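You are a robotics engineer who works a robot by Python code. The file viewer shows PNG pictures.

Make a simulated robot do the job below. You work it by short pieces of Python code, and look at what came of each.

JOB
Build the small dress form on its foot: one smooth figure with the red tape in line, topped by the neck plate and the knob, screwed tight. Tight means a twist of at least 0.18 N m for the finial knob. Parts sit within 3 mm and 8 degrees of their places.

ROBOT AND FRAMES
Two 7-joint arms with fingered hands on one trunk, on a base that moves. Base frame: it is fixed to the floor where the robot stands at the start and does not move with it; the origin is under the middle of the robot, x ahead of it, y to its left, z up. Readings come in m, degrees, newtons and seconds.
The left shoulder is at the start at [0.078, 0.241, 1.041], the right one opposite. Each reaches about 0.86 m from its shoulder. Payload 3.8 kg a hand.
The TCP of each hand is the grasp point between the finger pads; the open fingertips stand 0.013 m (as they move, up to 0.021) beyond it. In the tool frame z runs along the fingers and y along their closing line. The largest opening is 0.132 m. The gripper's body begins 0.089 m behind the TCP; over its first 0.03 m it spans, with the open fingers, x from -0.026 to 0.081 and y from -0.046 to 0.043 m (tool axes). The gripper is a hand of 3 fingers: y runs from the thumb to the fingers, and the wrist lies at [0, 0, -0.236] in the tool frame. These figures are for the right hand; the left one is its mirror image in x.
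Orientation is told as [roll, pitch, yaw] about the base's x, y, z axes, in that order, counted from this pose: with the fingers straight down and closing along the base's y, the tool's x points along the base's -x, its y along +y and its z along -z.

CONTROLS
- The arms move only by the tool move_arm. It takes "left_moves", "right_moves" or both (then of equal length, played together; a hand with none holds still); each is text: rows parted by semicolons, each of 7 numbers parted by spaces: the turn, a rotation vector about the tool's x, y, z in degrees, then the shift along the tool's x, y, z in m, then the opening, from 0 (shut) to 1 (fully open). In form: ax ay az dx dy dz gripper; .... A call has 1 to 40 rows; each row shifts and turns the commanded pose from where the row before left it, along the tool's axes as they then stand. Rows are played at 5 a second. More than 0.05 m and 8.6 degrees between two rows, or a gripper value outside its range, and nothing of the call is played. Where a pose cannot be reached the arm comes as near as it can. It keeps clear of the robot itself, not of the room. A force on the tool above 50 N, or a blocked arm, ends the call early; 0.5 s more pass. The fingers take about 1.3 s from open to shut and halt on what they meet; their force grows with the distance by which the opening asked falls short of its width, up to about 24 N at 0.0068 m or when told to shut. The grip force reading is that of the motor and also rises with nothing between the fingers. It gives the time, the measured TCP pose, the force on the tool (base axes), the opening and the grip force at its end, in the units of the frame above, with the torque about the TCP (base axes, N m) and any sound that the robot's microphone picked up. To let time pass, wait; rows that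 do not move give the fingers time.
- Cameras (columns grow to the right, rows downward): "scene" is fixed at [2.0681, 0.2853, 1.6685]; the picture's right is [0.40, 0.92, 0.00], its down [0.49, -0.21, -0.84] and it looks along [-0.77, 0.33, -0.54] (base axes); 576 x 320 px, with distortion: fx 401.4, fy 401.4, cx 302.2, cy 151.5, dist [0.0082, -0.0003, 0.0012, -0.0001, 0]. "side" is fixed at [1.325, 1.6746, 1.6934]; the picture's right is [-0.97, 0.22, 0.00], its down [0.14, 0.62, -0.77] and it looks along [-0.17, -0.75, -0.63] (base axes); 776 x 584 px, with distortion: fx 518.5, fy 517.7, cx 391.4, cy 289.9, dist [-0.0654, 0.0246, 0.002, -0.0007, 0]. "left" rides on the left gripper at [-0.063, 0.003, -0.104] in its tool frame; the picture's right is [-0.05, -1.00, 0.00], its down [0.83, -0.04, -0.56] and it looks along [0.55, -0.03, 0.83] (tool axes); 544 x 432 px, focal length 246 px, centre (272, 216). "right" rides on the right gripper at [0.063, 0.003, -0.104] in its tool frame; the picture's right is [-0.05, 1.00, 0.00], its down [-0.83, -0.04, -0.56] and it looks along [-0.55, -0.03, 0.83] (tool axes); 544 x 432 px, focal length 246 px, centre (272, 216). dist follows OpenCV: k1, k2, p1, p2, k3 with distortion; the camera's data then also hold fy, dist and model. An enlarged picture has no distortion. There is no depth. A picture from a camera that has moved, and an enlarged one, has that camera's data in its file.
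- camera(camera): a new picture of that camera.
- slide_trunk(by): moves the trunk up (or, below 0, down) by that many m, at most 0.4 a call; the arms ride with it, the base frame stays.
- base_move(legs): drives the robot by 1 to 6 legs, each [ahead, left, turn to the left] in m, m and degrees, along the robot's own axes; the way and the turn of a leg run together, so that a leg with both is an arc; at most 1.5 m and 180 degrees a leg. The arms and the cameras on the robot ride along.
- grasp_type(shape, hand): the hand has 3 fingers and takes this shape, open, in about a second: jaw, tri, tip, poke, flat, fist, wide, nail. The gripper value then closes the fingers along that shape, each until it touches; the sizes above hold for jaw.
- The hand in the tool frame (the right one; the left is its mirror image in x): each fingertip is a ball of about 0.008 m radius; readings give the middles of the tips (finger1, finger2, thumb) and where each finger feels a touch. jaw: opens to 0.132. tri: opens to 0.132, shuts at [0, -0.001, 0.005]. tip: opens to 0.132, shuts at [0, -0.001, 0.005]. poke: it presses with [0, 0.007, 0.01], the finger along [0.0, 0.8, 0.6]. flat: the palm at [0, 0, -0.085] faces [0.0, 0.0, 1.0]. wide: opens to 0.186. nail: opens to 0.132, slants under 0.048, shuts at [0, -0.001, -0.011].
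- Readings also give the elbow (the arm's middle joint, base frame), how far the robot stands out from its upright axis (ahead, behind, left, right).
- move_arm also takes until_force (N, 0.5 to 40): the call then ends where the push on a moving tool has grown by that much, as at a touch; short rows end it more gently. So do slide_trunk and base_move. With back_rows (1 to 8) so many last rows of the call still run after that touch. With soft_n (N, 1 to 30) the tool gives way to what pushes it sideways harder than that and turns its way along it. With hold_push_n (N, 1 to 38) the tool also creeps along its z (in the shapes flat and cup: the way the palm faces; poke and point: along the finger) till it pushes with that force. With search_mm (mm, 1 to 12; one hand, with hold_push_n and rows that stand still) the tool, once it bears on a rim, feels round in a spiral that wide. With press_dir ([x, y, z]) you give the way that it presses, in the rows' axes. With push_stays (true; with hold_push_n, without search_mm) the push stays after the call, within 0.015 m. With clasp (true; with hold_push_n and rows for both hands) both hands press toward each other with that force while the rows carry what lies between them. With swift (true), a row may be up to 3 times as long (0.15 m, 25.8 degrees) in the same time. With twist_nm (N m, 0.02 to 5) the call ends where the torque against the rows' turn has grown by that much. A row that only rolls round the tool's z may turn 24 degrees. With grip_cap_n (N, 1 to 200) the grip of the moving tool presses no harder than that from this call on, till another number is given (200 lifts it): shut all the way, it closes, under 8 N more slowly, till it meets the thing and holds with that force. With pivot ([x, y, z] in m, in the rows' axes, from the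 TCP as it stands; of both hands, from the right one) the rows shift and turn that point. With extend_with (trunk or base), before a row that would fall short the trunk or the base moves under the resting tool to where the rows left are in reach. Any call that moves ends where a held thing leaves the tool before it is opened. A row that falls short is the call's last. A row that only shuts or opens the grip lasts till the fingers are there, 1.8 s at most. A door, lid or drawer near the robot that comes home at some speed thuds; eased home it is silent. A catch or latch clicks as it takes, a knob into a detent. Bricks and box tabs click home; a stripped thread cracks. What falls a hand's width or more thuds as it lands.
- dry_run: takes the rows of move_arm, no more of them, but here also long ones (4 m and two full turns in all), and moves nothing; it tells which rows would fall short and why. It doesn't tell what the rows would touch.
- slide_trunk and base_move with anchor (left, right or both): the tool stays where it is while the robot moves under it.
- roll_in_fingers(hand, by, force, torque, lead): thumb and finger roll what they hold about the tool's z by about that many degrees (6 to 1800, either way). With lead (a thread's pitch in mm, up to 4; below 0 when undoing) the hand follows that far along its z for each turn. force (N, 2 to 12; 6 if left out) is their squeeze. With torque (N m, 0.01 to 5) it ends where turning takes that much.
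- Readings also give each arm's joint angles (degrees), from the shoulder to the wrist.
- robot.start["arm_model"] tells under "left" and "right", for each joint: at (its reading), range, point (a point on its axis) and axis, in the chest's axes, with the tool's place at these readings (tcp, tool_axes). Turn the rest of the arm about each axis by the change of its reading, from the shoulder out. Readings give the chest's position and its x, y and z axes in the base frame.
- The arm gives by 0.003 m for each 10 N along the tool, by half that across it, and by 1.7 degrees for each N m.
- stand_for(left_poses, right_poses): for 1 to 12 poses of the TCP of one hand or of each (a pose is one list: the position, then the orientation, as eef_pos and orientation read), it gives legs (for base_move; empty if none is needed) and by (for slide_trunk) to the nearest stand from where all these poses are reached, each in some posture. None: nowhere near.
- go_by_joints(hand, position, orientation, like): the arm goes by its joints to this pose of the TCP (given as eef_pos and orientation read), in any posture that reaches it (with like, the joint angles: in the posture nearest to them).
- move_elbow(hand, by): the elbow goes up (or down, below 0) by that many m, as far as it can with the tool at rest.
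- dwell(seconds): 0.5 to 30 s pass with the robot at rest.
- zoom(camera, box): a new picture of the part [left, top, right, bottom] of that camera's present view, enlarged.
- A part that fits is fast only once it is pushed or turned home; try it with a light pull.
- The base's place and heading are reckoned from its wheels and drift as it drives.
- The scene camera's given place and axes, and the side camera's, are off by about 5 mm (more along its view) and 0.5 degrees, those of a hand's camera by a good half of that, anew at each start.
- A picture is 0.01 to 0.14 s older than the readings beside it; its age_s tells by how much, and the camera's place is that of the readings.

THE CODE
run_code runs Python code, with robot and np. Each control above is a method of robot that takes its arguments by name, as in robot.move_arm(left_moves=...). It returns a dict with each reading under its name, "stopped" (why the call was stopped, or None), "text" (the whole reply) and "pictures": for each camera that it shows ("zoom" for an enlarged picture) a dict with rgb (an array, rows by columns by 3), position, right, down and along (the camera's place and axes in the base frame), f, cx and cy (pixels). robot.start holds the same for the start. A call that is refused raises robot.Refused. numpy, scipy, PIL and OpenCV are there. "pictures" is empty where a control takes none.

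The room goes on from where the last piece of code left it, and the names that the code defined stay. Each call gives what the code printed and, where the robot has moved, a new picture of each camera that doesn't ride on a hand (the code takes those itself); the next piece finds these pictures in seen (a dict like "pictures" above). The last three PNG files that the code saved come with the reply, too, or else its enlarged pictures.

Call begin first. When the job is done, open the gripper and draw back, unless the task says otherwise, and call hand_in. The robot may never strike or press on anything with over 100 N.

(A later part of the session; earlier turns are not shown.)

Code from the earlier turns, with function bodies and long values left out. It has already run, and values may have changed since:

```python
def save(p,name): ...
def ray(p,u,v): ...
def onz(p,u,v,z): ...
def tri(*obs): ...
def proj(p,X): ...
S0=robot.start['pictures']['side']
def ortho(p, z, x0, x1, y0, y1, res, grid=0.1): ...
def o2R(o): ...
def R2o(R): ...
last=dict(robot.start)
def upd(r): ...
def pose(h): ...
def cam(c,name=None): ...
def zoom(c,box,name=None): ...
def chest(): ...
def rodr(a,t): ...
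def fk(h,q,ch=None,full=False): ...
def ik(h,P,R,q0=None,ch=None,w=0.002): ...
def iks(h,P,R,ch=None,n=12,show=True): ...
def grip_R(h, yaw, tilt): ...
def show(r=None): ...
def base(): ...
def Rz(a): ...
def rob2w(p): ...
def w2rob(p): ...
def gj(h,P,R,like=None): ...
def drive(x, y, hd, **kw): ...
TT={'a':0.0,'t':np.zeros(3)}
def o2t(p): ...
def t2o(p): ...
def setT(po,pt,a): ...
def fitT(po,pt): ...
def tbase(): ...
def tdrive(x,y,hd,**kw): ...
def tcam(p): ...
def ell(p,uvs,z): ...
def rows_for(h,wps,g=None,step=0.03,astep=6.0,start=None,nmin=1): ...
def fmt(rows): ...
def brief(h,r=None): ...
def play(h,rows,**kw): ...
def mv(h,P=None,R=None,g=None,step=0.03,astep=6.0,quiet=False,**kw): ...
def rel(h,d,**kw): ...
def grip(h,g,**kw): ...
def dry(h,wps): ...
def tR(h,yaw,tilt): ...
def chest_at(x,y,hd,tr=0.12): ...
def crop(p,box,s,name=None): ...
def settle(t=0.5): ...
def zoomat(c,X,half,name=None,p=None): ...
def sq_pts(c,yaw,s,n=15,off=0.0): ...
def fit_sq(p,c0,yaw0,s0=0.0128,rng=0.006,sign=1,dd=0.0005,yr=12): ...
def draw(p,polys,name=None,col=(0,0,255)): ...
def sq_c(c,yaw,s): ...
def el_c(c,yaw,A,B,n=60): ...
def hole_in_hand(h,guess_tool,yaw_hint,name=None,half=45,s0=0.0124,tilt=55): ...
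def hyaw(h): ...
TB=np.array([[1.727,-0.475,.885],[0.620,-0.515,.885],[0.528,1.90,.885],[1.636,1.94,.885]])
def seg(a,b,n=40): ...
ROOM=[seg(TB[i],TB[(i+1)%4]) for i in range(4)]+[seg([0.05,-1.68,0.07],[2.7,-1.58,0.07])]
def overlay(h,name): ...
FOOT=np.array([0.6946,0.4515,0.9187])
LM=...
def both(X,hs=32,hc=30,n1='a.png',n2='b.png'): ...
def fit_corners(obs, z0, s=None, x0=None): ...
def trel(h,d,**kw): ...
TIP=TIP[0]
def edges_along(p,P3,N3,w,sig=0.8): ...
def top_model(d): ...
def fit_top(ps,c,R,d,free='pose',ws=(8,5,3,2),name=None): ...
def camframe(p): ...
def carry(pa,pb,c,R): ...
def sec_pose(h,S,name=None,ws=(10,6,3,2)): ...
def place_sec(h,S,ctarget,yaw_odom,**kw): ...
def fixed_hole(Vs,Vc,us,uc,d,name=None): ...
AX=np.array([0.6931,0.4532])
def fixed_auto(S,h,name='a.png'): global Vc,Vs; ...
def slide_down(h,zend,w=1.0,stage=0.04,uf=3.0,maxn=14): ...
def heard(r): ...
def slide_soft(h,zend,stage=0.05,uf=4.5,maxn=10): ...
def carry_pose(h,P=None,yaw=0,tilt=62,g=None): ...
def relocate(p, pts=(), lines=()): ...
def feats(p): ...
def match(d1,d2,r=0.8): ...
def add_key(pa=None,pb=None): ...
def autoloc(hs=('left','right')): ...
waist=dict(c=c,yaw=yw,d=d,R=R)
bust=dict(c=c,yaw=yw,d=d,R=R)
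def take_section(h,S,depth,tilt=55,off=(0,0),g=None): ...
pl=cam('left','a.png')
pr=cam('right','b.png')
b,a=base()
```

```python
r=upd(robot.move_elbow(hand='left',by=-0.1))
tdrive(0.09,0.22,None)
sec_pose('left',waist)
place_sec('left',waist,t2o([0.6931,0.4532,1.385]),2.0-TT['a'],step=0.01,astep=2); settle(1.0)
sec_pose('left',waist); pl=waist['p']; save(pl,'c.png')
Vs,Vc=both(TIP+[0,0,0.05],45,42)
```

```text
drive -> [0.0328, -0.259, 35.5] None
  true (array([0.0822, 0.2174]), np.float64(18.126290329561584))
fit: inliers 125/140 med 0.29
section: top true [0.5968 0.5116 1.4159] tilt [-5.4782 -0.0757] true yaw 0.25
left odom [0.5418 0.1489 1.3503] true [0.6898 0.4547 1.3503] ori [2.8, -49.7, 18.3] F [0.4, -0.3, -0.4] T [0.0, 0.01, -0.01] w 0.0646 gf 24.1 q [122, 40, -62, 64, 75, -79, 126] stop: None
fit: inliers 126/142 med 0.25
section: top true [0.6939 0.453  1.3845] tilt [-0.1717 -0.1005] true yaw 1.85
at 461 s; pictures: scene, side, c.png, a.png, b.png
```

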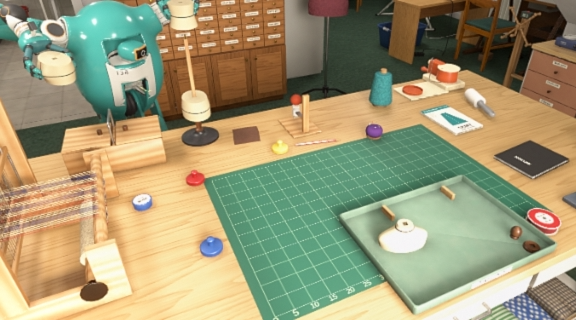

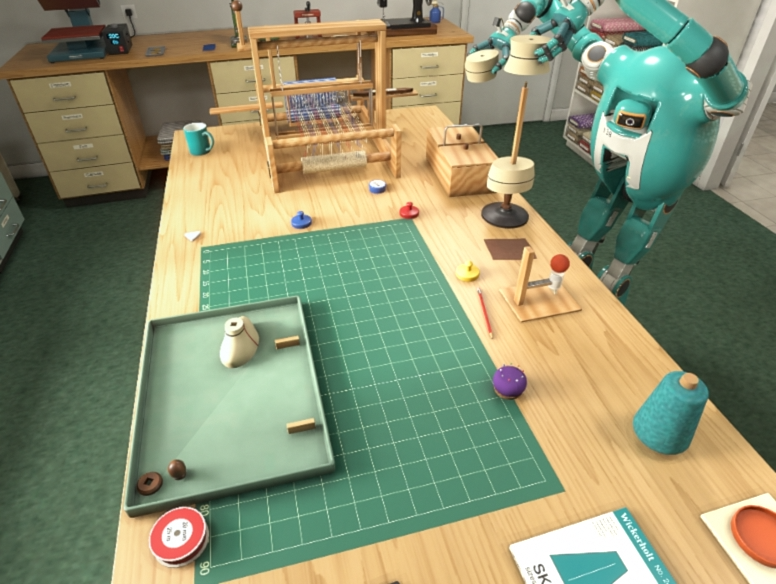

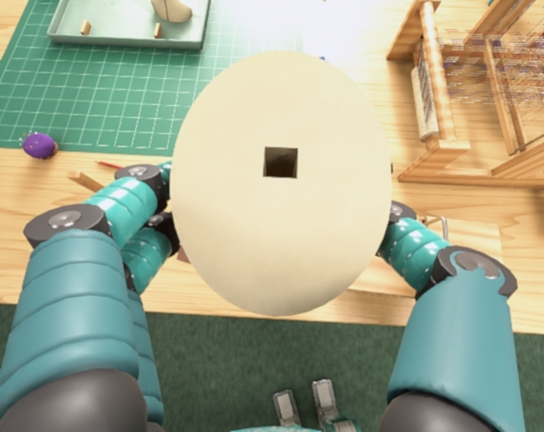

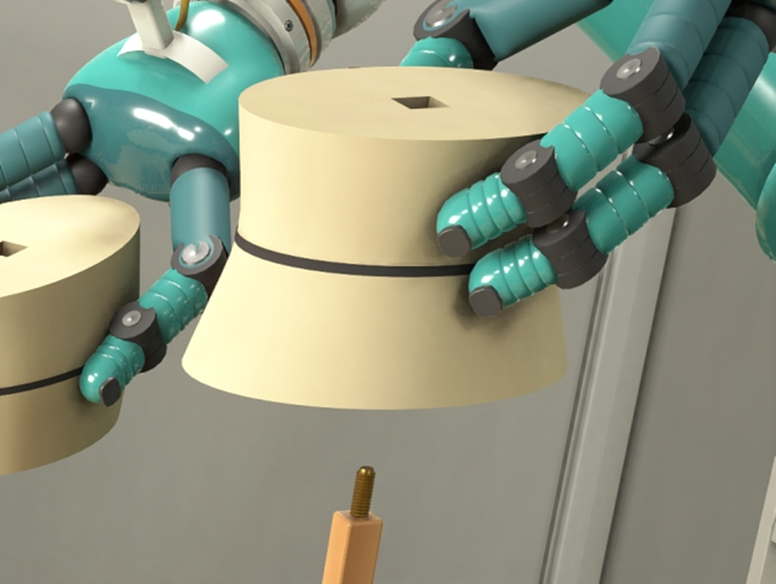

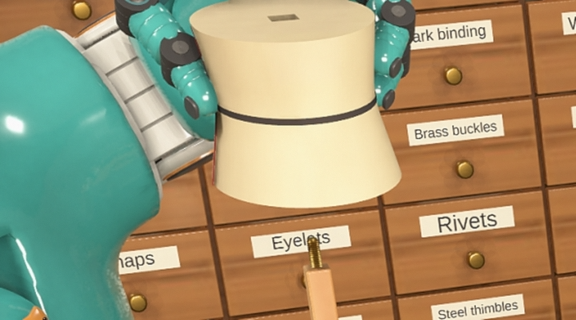

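```python
LM['c2']=np.array([1.3104,1.1738,0.9101])
MA,MB=onz(S0,413,220,.887),onz(S0,563,491,.887); print(MA,MB)
relocate(pl,[((39,145),LM['pin']),((200,45),LM['c1']),((49,37),LM['c2']),((73,175),LM['post'])])
X,ys,yc=fixed_hole(Vs,Vc,(419,103),(283,18),waist['d']*1.04,'c.png'); print(AX-X[:2], o2t(waist['cl']))
setT(waist['cl'],X,TT['a'])
place_sec('left',waist,t2o(np.r_[AX,waist['cl'][2]-0.012]),2.0-TT['a'],step=0.004,astep=1); settle(1.0)
sec_pose('left',waist)
Vs,Vc=both(TIP+[0,0,0.04],45,42)
```

```text
[0.9688 0.4139 0.887 ] [0.9425 1.3011 0.887 ]
shift [ 0.0139 -0.0069  0.5867] res [-0.   1.8  1.1 -3.5 -0.4 -2.6 -0.4  1.8] (array([0.0962, 0.2106]), np.float64(18.713007728617754))
fit: inliers 91/134 med 0.37
fit: inliers 104/111 med 0.24
picked [0.6966 0.455  1.3838] fitted [0.6945 0.455  1.3839] [0.0025, 0.0025] yaw side -5.4 scene 4.9
[-0.0014 -0.0018] [0.7053 0.4523 1.3845]
left odom [0.5406 0.1497 1.3399] true [0.6895 0.4579 1.3399] ori [2.8, -49.8, 17.8] F [-0.7, -0.2, -1.0] T [-0.03, 0.03, 0.01] w 0.0646 gf 24.5 q [120, 41, -62, 66, 75, -79, 127] stop: None
   MISS [-0.0001  0.003   0.0016] 0.2
fit: inliers 125/142 med 0.24
section: top true [0.6943 0.4558 1.3739] tilt [-0.1528 -0.0873] true yaw 1.93
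at 464 s; pictures: scene, side, c.png, a.png, b.png
```

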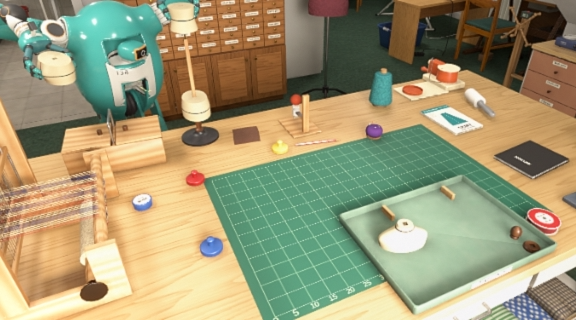

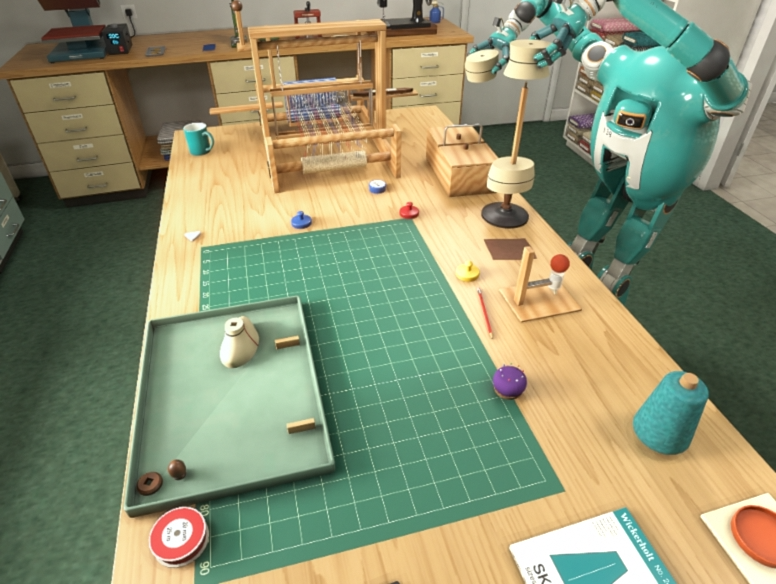

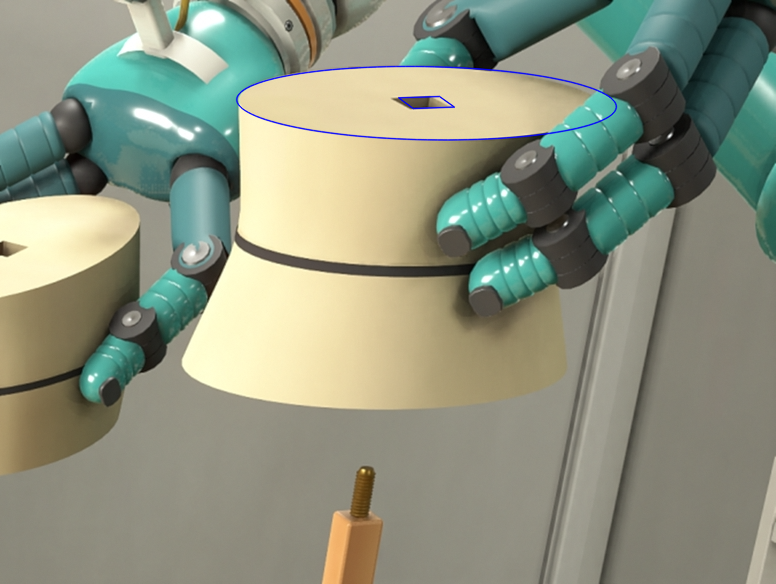

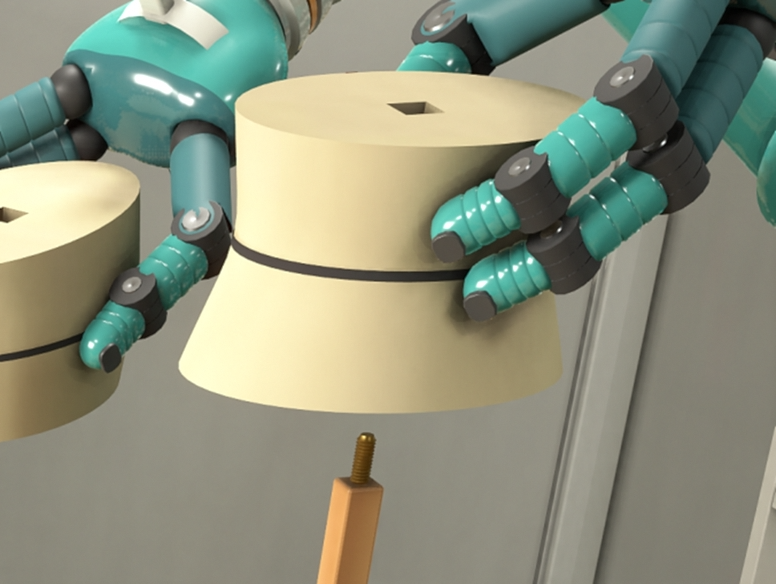

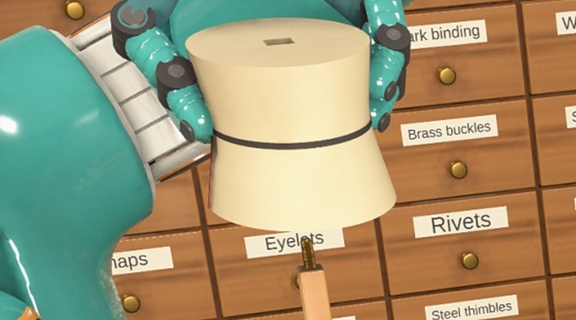

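```python
Xt,e=tri((Vs,415.5,108),(Vc,278,41.5)); Xb,e2=tri((Vs,370.5,371),(Vc,301.5,200)); print(Xt,e,Xb,e2, tri((Vs,367,437),(Vc,306,240)))
def fine(h,Pt,Rt=None,tol=0.0005,n=4):
    for i in range(n):
        P,R=pose(h)
        if np.linalg.norm((Pt-P)[:2])<tol and abs(Pt[2]-P[2])<0.002: break
        play(h,rows_for(h,[(Pt,Rt)],step=0.004,astep=1)); settle(0.7)
    print('fine err',pose(h)[0]-Pt)
Xm=(Xt+2*Xb)/3
d=np.array([0.6933,0.4530])-Xm[:2]; print(d)
Pt=pose('left')[0]+Rz(-TT['a'])@np.r_[d,-0.006]
fine('left',Pt)
Vs,Vc=both(TIP+[0,0,0.04],45,42)
```

```text
[0.6955 0.4542 1.3731] [0.0024, 0.0024] [0.696  0.4535 1.2999] [0.002, 0.002] (array([0.6933, 0.453 , 1.2802]), [0.002, 0.002])
[-0.0025 -0.0007]
fine err [ 0.0003 -0.0001  0.0012]
at 466 s; pictures: scene, side, a.png, b.png
```

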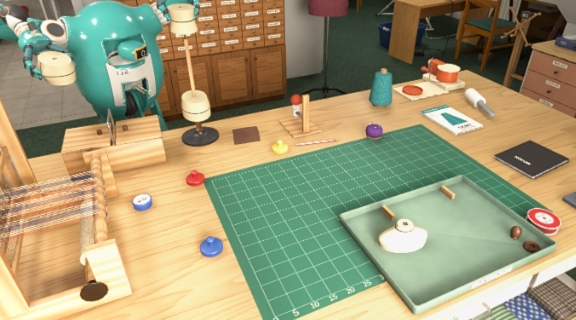

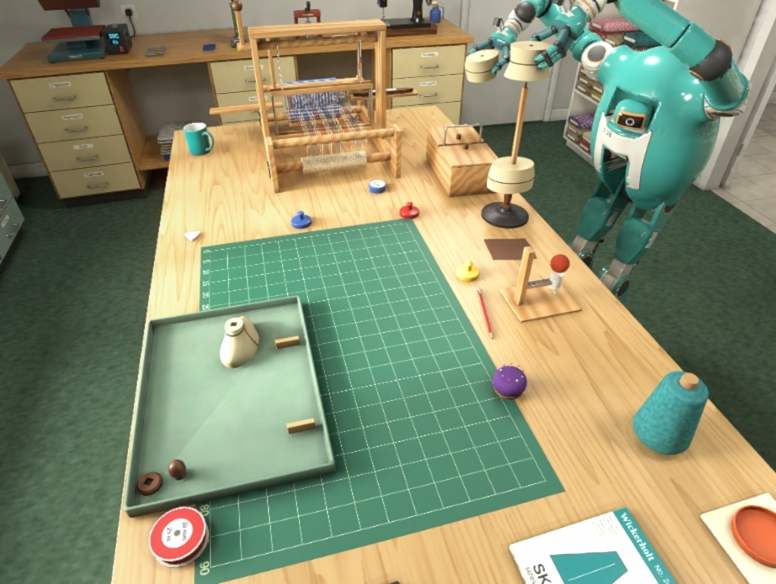

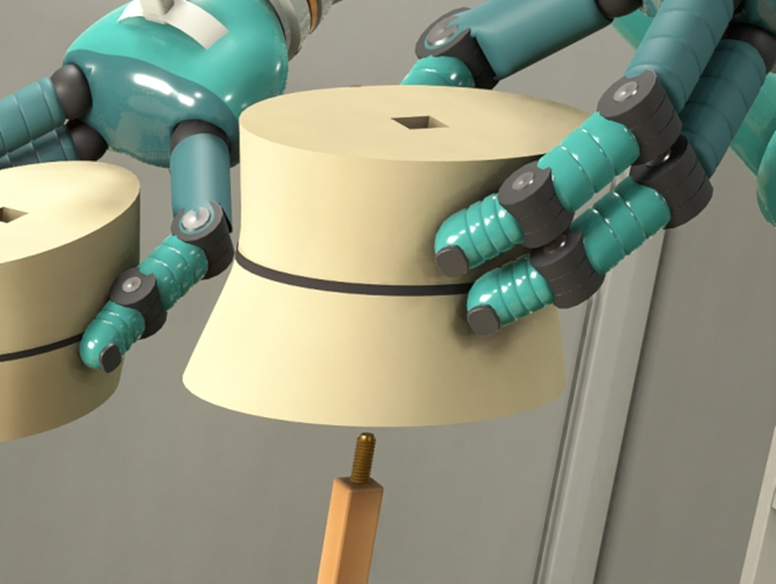

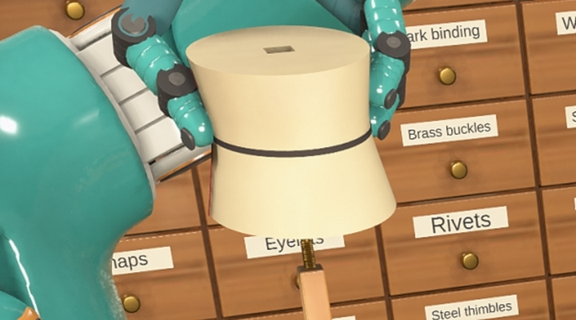

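```python
print(tri((Vs,419,122),(Vc,279,49.5)))
def thread(h,Pt,d1,d2):
    r=mv(h,Pt+[0,0,-d1],step=0.003,until_force=2.5); settle(0.7)
    if r['stopped']: return False
    fine(h,Pt+[0,0,-d1])
    r=mv(h,Pt+[0,0,-d2],step=0.002,until_force=2.5); r2=settle(0.7); print(r2[h+'_mean force'],pose(h)[0]-Pt)
    return not r['stopped']
print(thread('left',Pt,0.02,0.05))
Vs,Vc=both(TIP+[0,0,0.0],45,42)
```

```text
(array([0.6937, 0.4543, 1.3692]), [0.0024, 0.0024])
left odom [0.5383 0.1475 1.3147] true [0.6867 0.4564 1.3147] ori [2.8, -49.7, 17.9] F [-0.2, 0.2, -1.2] T [-0.01, 0.01, -0.02] w 0.0646 gf 24.2 q [118, 43, -64, 72, 74, -77, 131] stop: None
fine err [ 0.0001 -0.0005  0.0003]
left odom [0.5372 0.1483 1.2914] true [0.6858 0.4575 1.2914] ori [2.5, -49.7, 18.0] F [0.2, -2.4, -2.0] T [-0.08, -0.02, -0.03] w 0.0646 gf 23.9 q [116, 44, -64, 76, 72, -76, 133] stop: stopped in row 15 (left hand): the force on the tool changed by as much as was asked; the commanded pose now lies on the row's line, as far along as the tool got
   MISS [-0.0011  0.0001  0.0073] 0.2
[0.43, -2.62, -1.85] [-0.0007  0.0002 -0.0423]
False
at 473 s; pictures: scene, side, a.png, b.png
```

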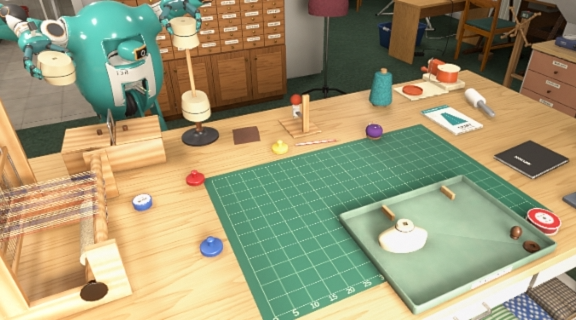

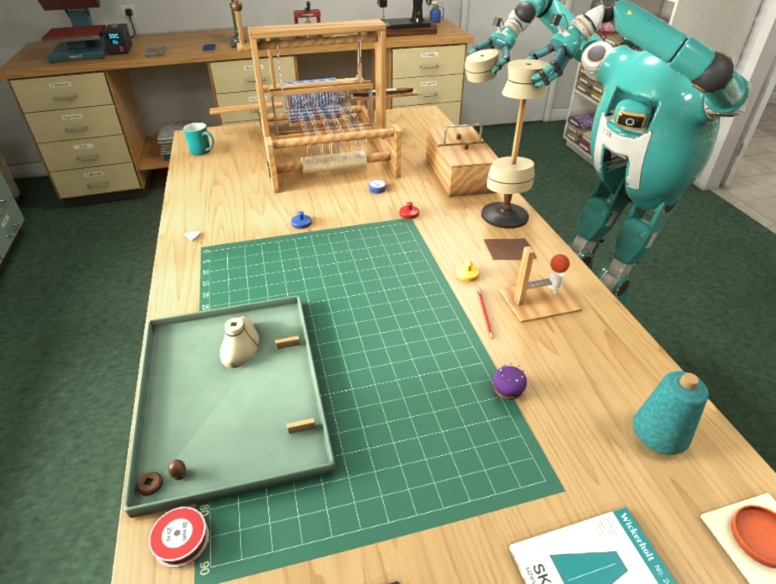

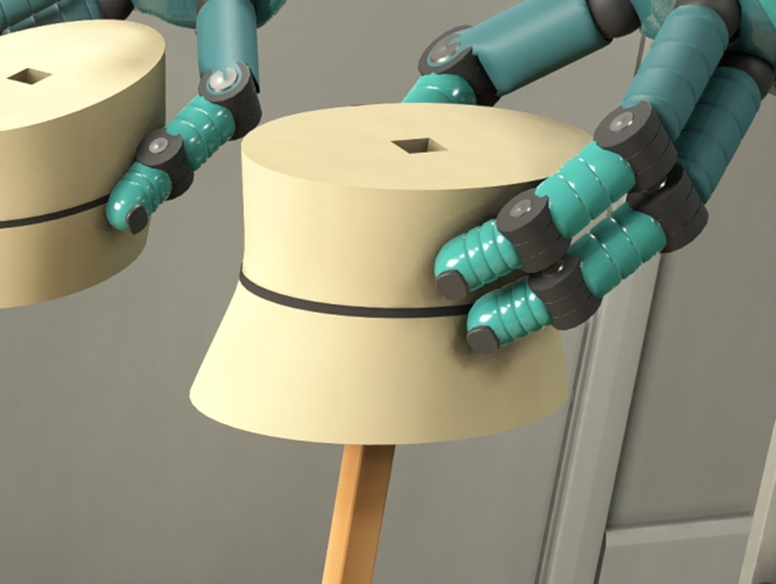

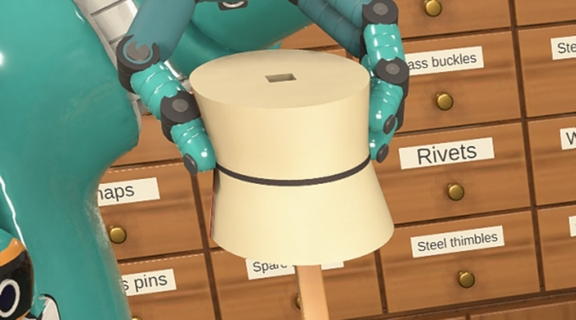

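```python
rel('left',[0,-0.0012,0],quiet=True)
print(slide_soft('left',1.18,stage=0.04))
cam('left','a.png'); zoom('side',[460,40,620,160],'b.png');
```

```text
P [0.5393 0.1475 1.2926] F [-0.4  -0.14 -0.65] ori [2.6, -49.6, 18.0]
P [0.5395 0.1471 1.2517] F [-0.49 -0.15  0.17] ori [2.7, -49.7, 17.9]
P [0.5395 0.1474 1.2121] F [ 0.68 -1.6   0.13] ori [2.8, -49.8, 17.8]
P [0.5396 0.1481 1.1795] F [-0.15 -1.72  0.11] ori [2.7, -49.5, 17.8]
False
at 483 s; pictures: scene, side, a.png, b.png
```

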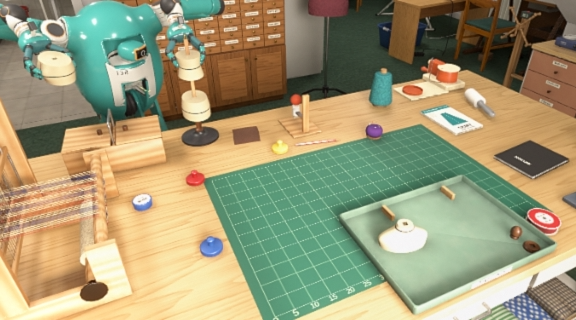

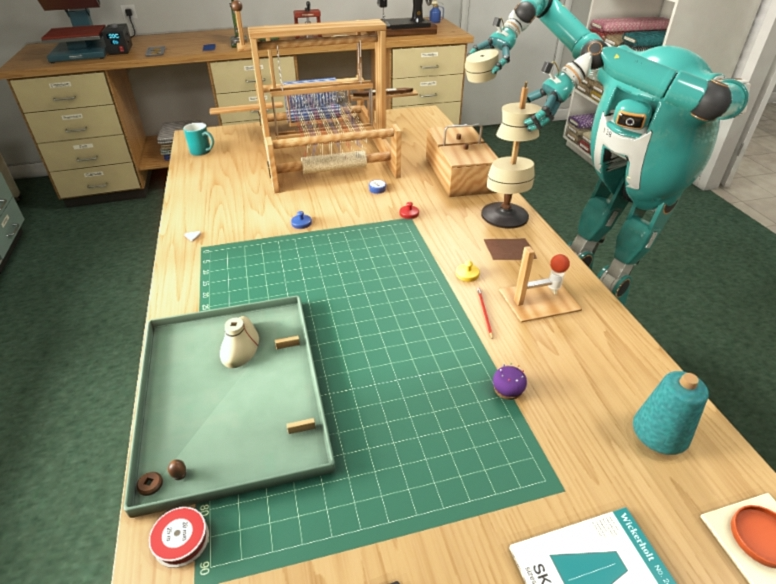

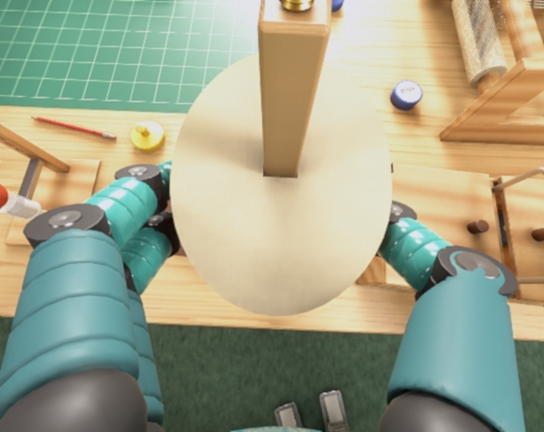

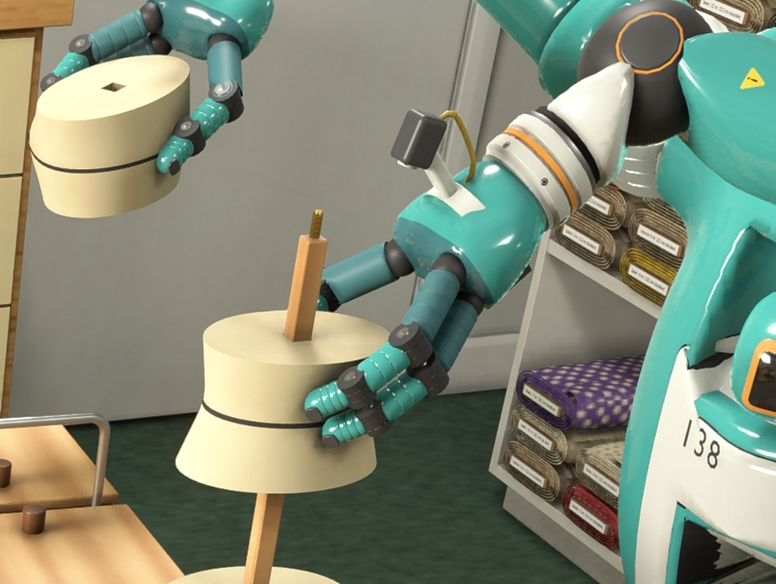

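```python
print(slide_soft('left',1.085,stage=0.035,uf=5))
brief('left')
Vs,Vc=both(FOOT+[0,0,0.15],60,56)
```

```text
P [0.5396 0.1481 1.1795] F [-0.36 -1.61 -0.52] ori [2.6, -49.8, 17.8]
P [0.5376 0.147  1.144 ] F [ 3.   -0.06  1.5 ] ori [2.6, -49.8, 17.8]
P [0.5389 0.1474 1.1104] F [-0.05 -0.26 -0.36] ori [2.6, -49.6, 17.8]
stopped at [0.5383 0.1453 1.0939] [-0.1, 0.0, 2.6] [0.14, 0.38, 1.3] stopped in row 6 (left hand): the force on the tool changed by as much as was as
True
left odom [0.5383 0.1453 1.0939] true [0.686  0.4543 1.0939] ori [2.8, -49.9, 17.7] F [-0.4, 0.8, 2.2] T [0.07, 0.08, -0.01] w 0.0646 gf 24.0 q [95, 45, -68, 93, 52, -67, 150] stop: None
at 492 s; pictures: scene, side, a.png, b.png
```

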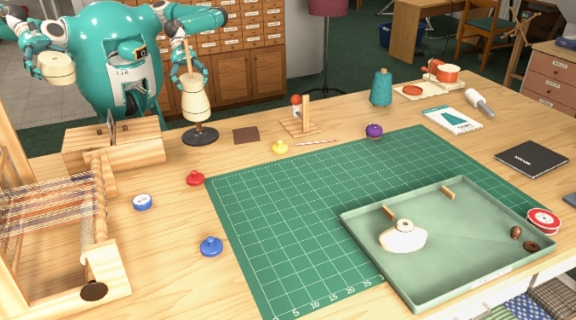

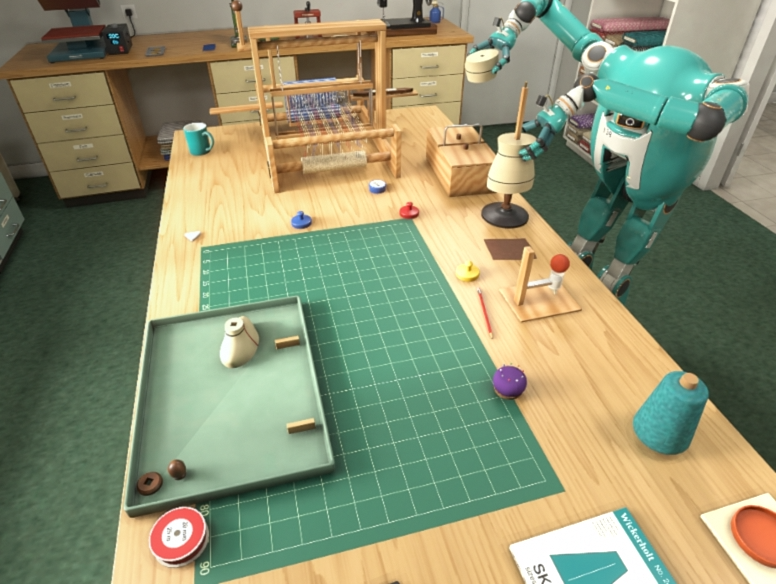

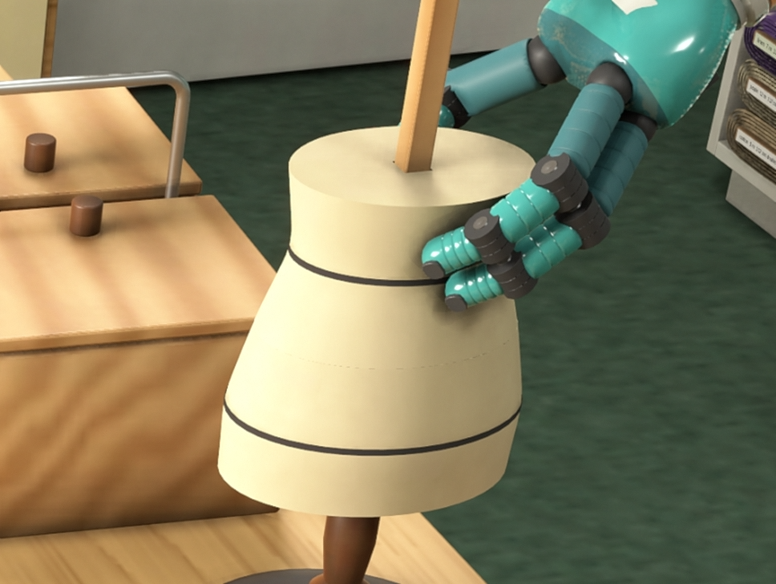

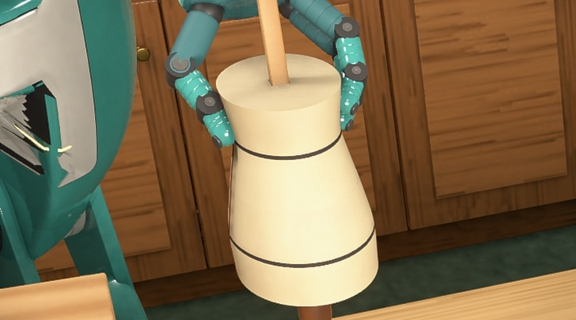

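```python
def let_go(h,g=0.92):
    r=grip(h,g); print(heard(r))
    P,R=pose(h); hd=R[:,2].copy(); hd[2]=0; hd/=np.linalg.norm(hd)
    return mv(h,P-hd*0.11+[0,0,0.05],step=0.015,until_force=3)
let_go('left',0.85)
tdrive(-0.07,0.22,None)
b,a=base()
mv('left',rob2w([0.50,0.36,1.2]),grip_R('left',a-15,70),g=1.0,step=0.025,astep=4)
tdrive(-0.07,0.66,-15); tdrive(0.1,0.66,None)
b,a=base()
mv('right',rob2w([0.52,-0.22,1.38]),grip_R('right',a+17,60),step=0.02,astep=3); settle(); print(last['right_elbow'])
sec_pose('right',bust,'a.png'); pl=cam('left','b.png')
```

```text
left odom [0.5385 0.1454 1.0938] true [0.6862 0.4544 1.0938] ori [2.8, -49.9, 17.8] F [0.3, -0.1, 0.7] T [0.01, -0.01, 0.0] w 0.111 gf 0.1 q [95, 45, -68, 93, 52, -67, 150] stop: None
[]
left odom [0.4381 0.1056 1.1441] true [0.5786 0.4452 1.1441] ori [2.8, -49.9, 17.8] F [0.4, -0.2, 0.1] T [-0.02, -0.01, 0.01] w 0.1108 gf 0.1 q [98, 56, -63, 118, 57, -79, 160] stop: None
drive -> [-0.1081, -0.294, 35.7] None
  true (array([-0.0597,  0.2204]), np.float64(18.91300772861777))
left odom [0.0881 0.2883 1.2041] true [0.2963 0.7212 1.2041] ori [-0.4, -69.6, 21.0] F [-0.3, 0.2, 0.9] T [0.01, 0.02, 0.03] w 0.1305 gf 0.0 q [70, 119, -56, 128, 68, -19, 138] stop: None
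   MISS [ 0.0002 -0.0018  0.0041] 0.4
drive -> [-0.2366, 0.1129, 0.5] None
  true (array([-0.0652,  0.6471]), np.float64(-16.286992271382246))
drive -> [-0.0901, 0.1785, 0.3] None
  true (array([0.094 , 0.6676]), np.float64(-16.486992271382235))
right odom [ 0.4229 -0.0411  1.3814] true [0.5217 0.3092 1.3814] ori [0.3, 60.0, -162.6] F [0.1, -0.9, -0.3] T [-0.04, 0.02, 0.02] w 0.0811 gf 23.1 q [97, 75, -27, 107, 80, -89, 128] stop: None
   MISS [-0.0081 -0.0023  0.0014] 0.2
[0.1428, -0.2968, 1.2879]
fit: inliers 138/152 med 0.28
section: top true [0.5271 0.3113 1.4166] tilt [ 2.0568 -0.3123] true yaw 0.39
at 515 s; pictures: scene, side, a.png, b.png
```

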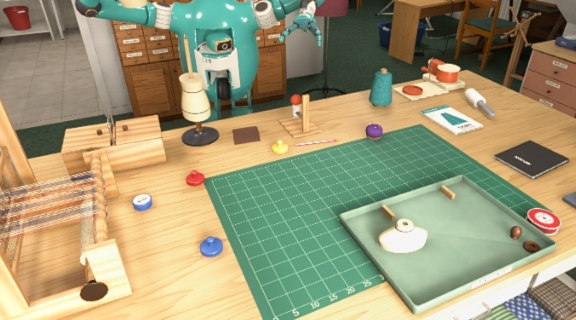

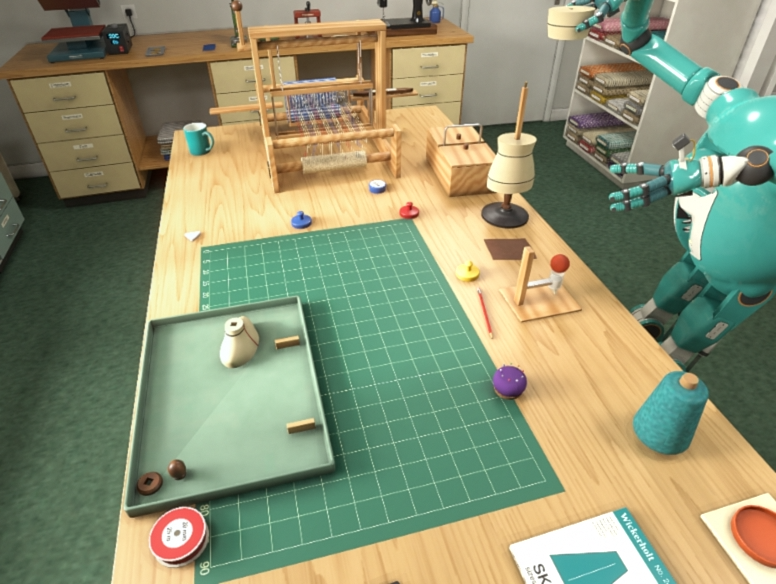

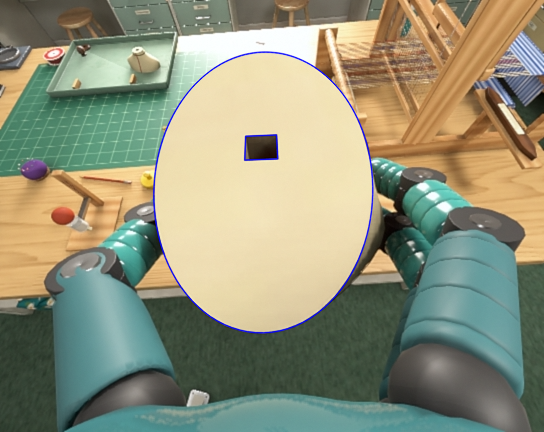

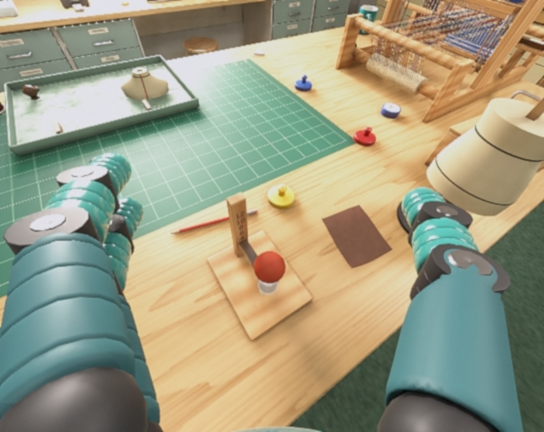

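```python
LM['mat0']=MA
relocate(pl,[((270,267),LM['ball']),((236,199),LM['post']),((354,143),MA),((390,108),LM['tape']),((141,73),LM['neck']),((248,59),LM['matc'])])
add_key(pl,bust['p'])
r=upd(robot.move_elbow(hand='right',by=0.06)); settle(); sec_pose('right',bust)
place_sec('right',bust,t2o([0.6931,0.4532,1.372]),2.0-TT['a'],step=0.012,astep=2); settle(1.0)
sec_pose('right',bust); print(last['right_elbow'])
Vs,Vc=both(TIP+[0,0,0.04],45,42)
```

```text
shift [ 0.0064  0.011  -0.6939] res [-0.6  1.9  0.6 -0.5  1.3  0.1  1.  -2.9 -2.5 -4.7  0.6 -2.1] (array([0.1004, 0.6786]), np.float64(-17.180883841555413))
key points 10
fit: inliers 131/151 med 0.29
section: top true [0.5294 0.3171 1.4163] tilt [ 2.1803 -0.2168] true yaw -0.11
right odom [0.5417 0.1384 1.3394] true [0.691  0.4506 1.3394] ori [1.8, 62.1, -159.2] F [0.2, -0.4, -0.6] T [-0.03, 0.01, -0.02] w 0.0811 gf 23.7 q [122, 55, -72, 88, 72, -63, 141] stop: None
   MISS [0.0017 0.0014 0.0026] 0.2
fit: inliers 131/152 med 0.27
section: top true [0.6946 0.4528 1.3737] tilt [ 0.2879 -0.4019] true yaw 1.88
[0.2038, -0.1764, 1.3564]
at 522 s; pictures: scene, side, a.png, b.png
```

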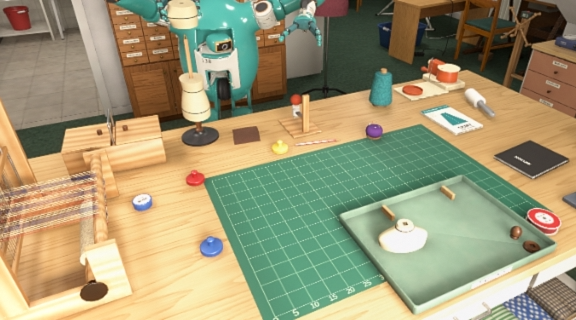

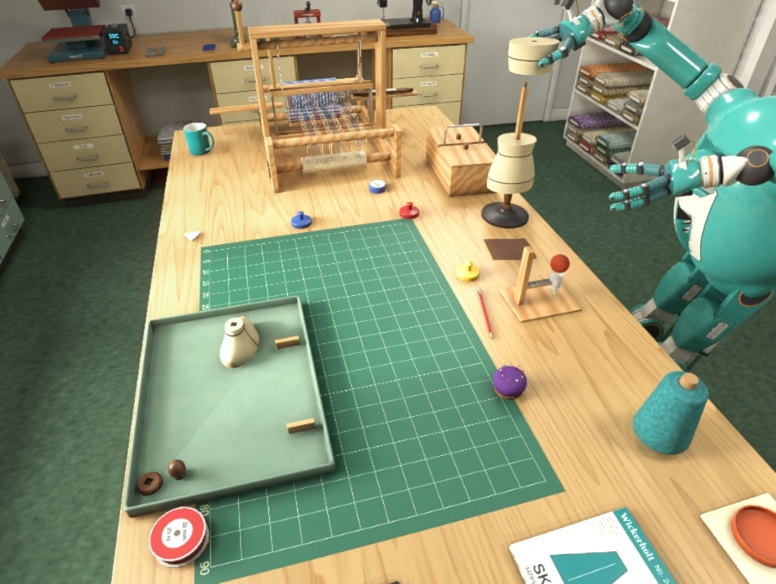

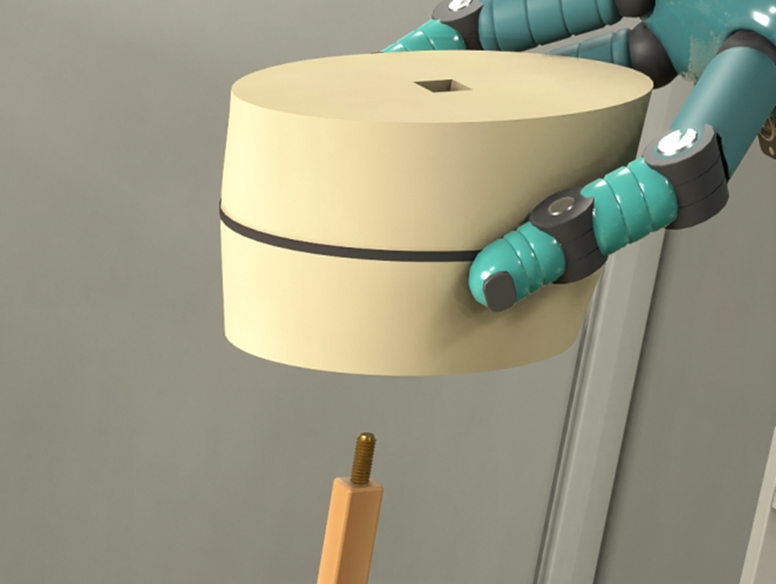

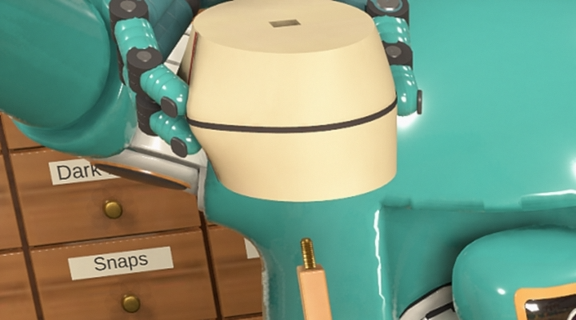

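```python
Xt,e=tri((Vs,442.3,86),(Vc,284.5,23.3)); Xb,e2=tri((Vs,400,338),(Vc,305.5,171)); print(Xt,e,Xb,e2, tri((Vs,367,437),(Vc,306,240)))
setT(bust['cl'],Xt,TT['a'])
P,R=pose('right'); M=Rz(2.0-TT['a'])@bust['Rl'].T
Pt=t2o(np.r_[0.6931,0.4530,bust['cl'][2]-0.014])+M@(P-bust['cl'])
fine('right',Pt,M@R)
sec_pose('right',bust)
Vs,Vc=both(TIP+[0,0,0.04],45,42)
```

```text
[0.6906 0.459  1.3798] [0.0024, 0.0024] [0.6904 0.4583 1.3111] [0.0013, 0.0013] (array([0.6933, 0.453 , 1.2802]), [0.002, 0.002])
fine err [-0.0004  0.0022  0.0018]
fit: inliers 133/152 med 0.27
section: top true [0.694  0.4555 1.3628] tilt [0.7153 0.2346] true yaw 1.91
at 529 s; pictures: scene, side, a.png, b.png
```

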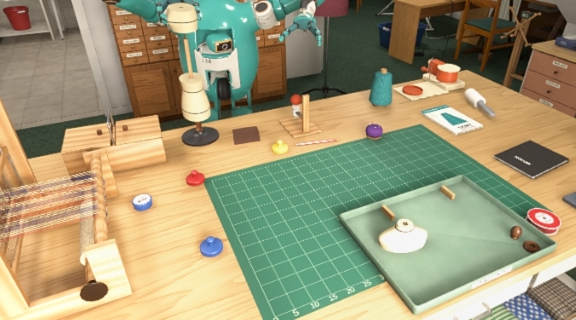

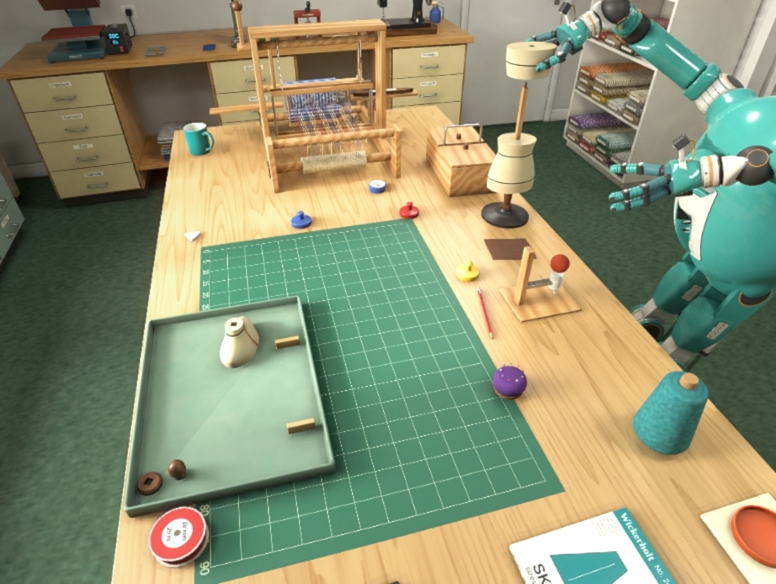

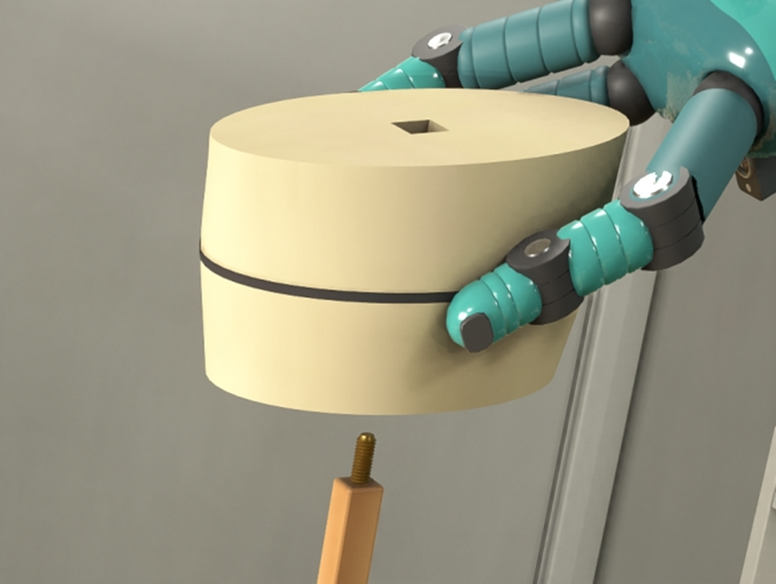

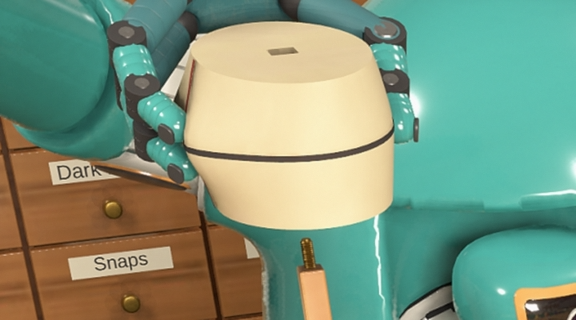

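```python
Xt,e=tri((Vs,420,127),(Vc,283,51.5)); Xb,e2=tri((Vs,379,377),(Vc,302,199)); print(Xt,e,Xb,e2)
def fine(h,Pt,Rt=None,tol=0.0006,n=6,k=0.6):
    for i in range(n):
        P,R=pose(h); e=Pt-P; print('   e',e)
        if np.linalg.norm(e[:2])<tol and abs(e[2])<0.003: break
        play(h,rows_for(h,[(P+e*(k if np.linalg.norm(e)<0.004 else 1),Rt if i==0 else None)],step=0.003,astep=1)); settle(0.8)
    print('fine err',pose(h)[0]-Pt)
d=np.array([0.6933,0.4529])-(Xt+Xb)[:2]/2; print(d)
Pt=pose('right')[0]+Rz(-TT['a'])@np.r_[d,0]
fine('right',Pt+[0,0,-0.012])
print(thread('right',Pt,0.026,0.055))
Vs,Vc=both(TIP+[0,0,0.0],45,42)
```

```text
[0.694  0.4559 1.3682] [0.0024, 0.0024] [0.6931 0.4543 1.2989] [0.0013, 0.0013]
[-0.0002 -0.0022]
   e [ 0.0004 -0.0022 -0.012 ]
   e [0.0004 0.0022 0.0011]
   e [0.0002 0.0008 0.0009]
   e [ 0.0016 -0.0004  0.0014]
   e [ 0.0008  0.0007 -0.0007]
   e [-0.0013 -0.0004 -0.0015]
fine err [-0.      0.0001 -0.001 ]
right odom [0.5454 0.1334 1.3021] true [0.689  0.4509 1.3021] ori [2.7, 61.8, -158.3] F [1.1, -1.3, -1.2] T [-0.02, 0.0, -0.01] w 0.0812 gf 23.7 q [118, 56, -74, 92, 68, -60, 144] stop: None
   e [ 0.0007 -0.0003 -0.0011]
   e [-0.0007 -0.0006 -0.0021]
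   e [-0.0009  0.0013 -0.0002]
   e [-0.001   0.0003  0.0012]
   e [-0.0005 -0.001   0.0012]
   e [ 0.0001  0.0007 -0.0014]
fine err [-0.001   0.0003 -0.0005]
right odom [0.5464 0.1336 1.2801] true [0.69   0.4508 1.2801] ori [2.7, 61.9, -158.4] F [-0.8, 0.8, -0.5] T [-0.02, 0.0, -0.01] w 0.0812 gf 24.0 q [116, 56, -74, 95, 65, -60, 147] stop: stopped in row 12 (right hand): the force on the tool changed by as much as was asked; the commanded pose now lies on the row's line, as far along as the tool got
   MISS [0.0005 0.0008 0.0082] 0.2
[-0.9, -0.14, -2.16] [ 0.0006  0.0008 -0.0466]
False
at 551 s; pictures: scene, side, a.png, b.png
```

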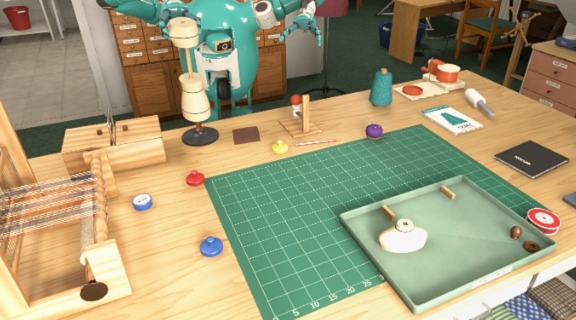

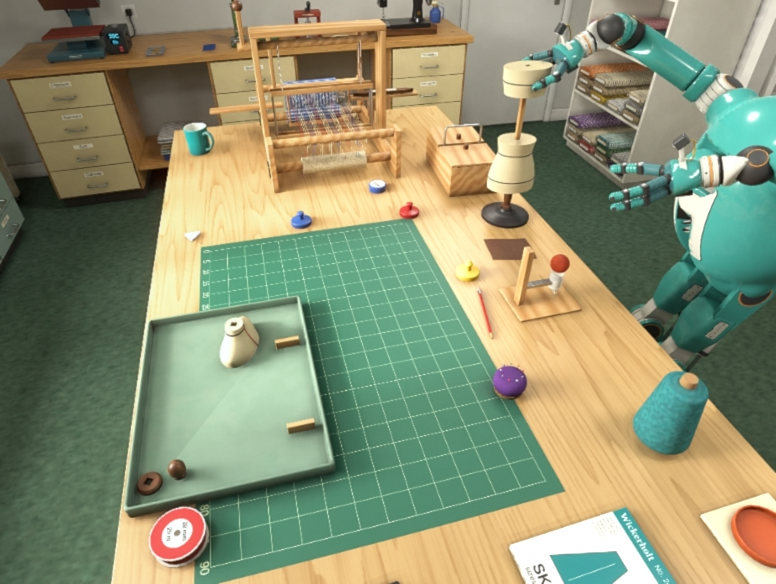

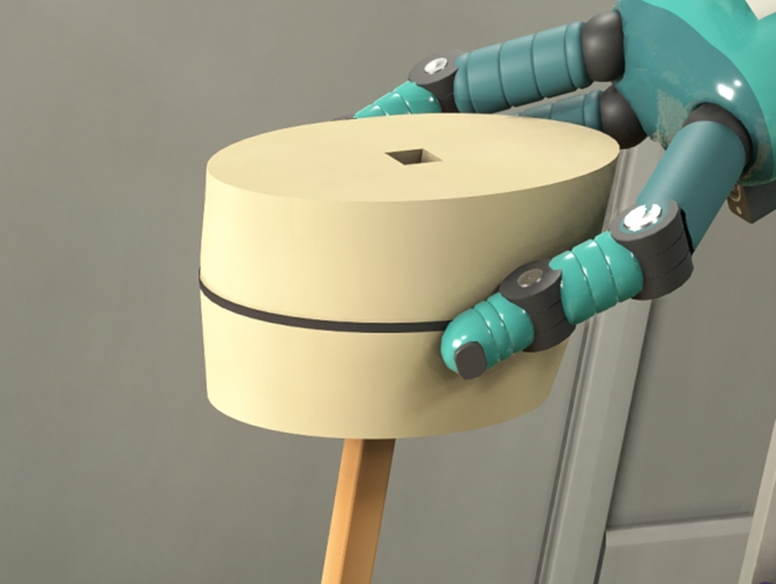

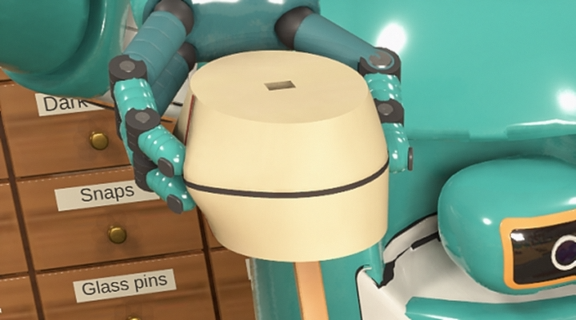

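```python
c3,R3=sec_pose('right',bust)
cb=c3-R3[:,2]*0.063
P,R=pose('right'); M=Rz(2.0-TT['a'])@R3.T
mv('right',cb+M@(P-cb),M@R,step=0.002,astep=0.5); r=settle(0.8); print(r['right_mean force'])
sec_pose('right',bust)
print(slide_soft('right',1.21,stage=0.035))
cam('right','a.png'); zoom('side',[460,40,620,160],'b.png');
```

```text
fit: inliers 136/150 med 0.29
section: top true [0.696  0.4528 1.3162] tilt [1.7071 0.3466] true yaw 1.78
right odom [0.5466 0.132  1.2824] true [0.6897 0.4492 1.2824] ori [2.9, 63.6, -158.0] F [-2.0, -0.4, -1.6] T [0.01, 0.04, -0.01] w 0.0812 gf 23.6 q [115, 56, -74, 96, 62, -59, 148] stop: None
[-1.55, -0.49, -0.46]
fit: inliers 136/150 med 0.25
section: top true [0.6953 0.4538 1.3178] tilt [1.1693 0.4316] true yaw 2.26
P [0.5459 0.1323 1.2804] F [-1.17 -0.7   0.05] ori [2.9, 63.4, -157.8]
P [0.5462 0.1325 1.2464] F [-0.27  0.26 -0.41] ori [2.9, 63.4, -158.1]
P [0.5449 0.1315 1.2123] F [ 0.08 -0.09 -0.18] ori [2.9, 63.4, -158.1]
P [0.546  0.1339 1.209 ] F [-0.01  0.05 -0.21] ori [2.9, 63.4, -158.1]
False
at 560 s; pictures: scene, side, a.png, b.png
```

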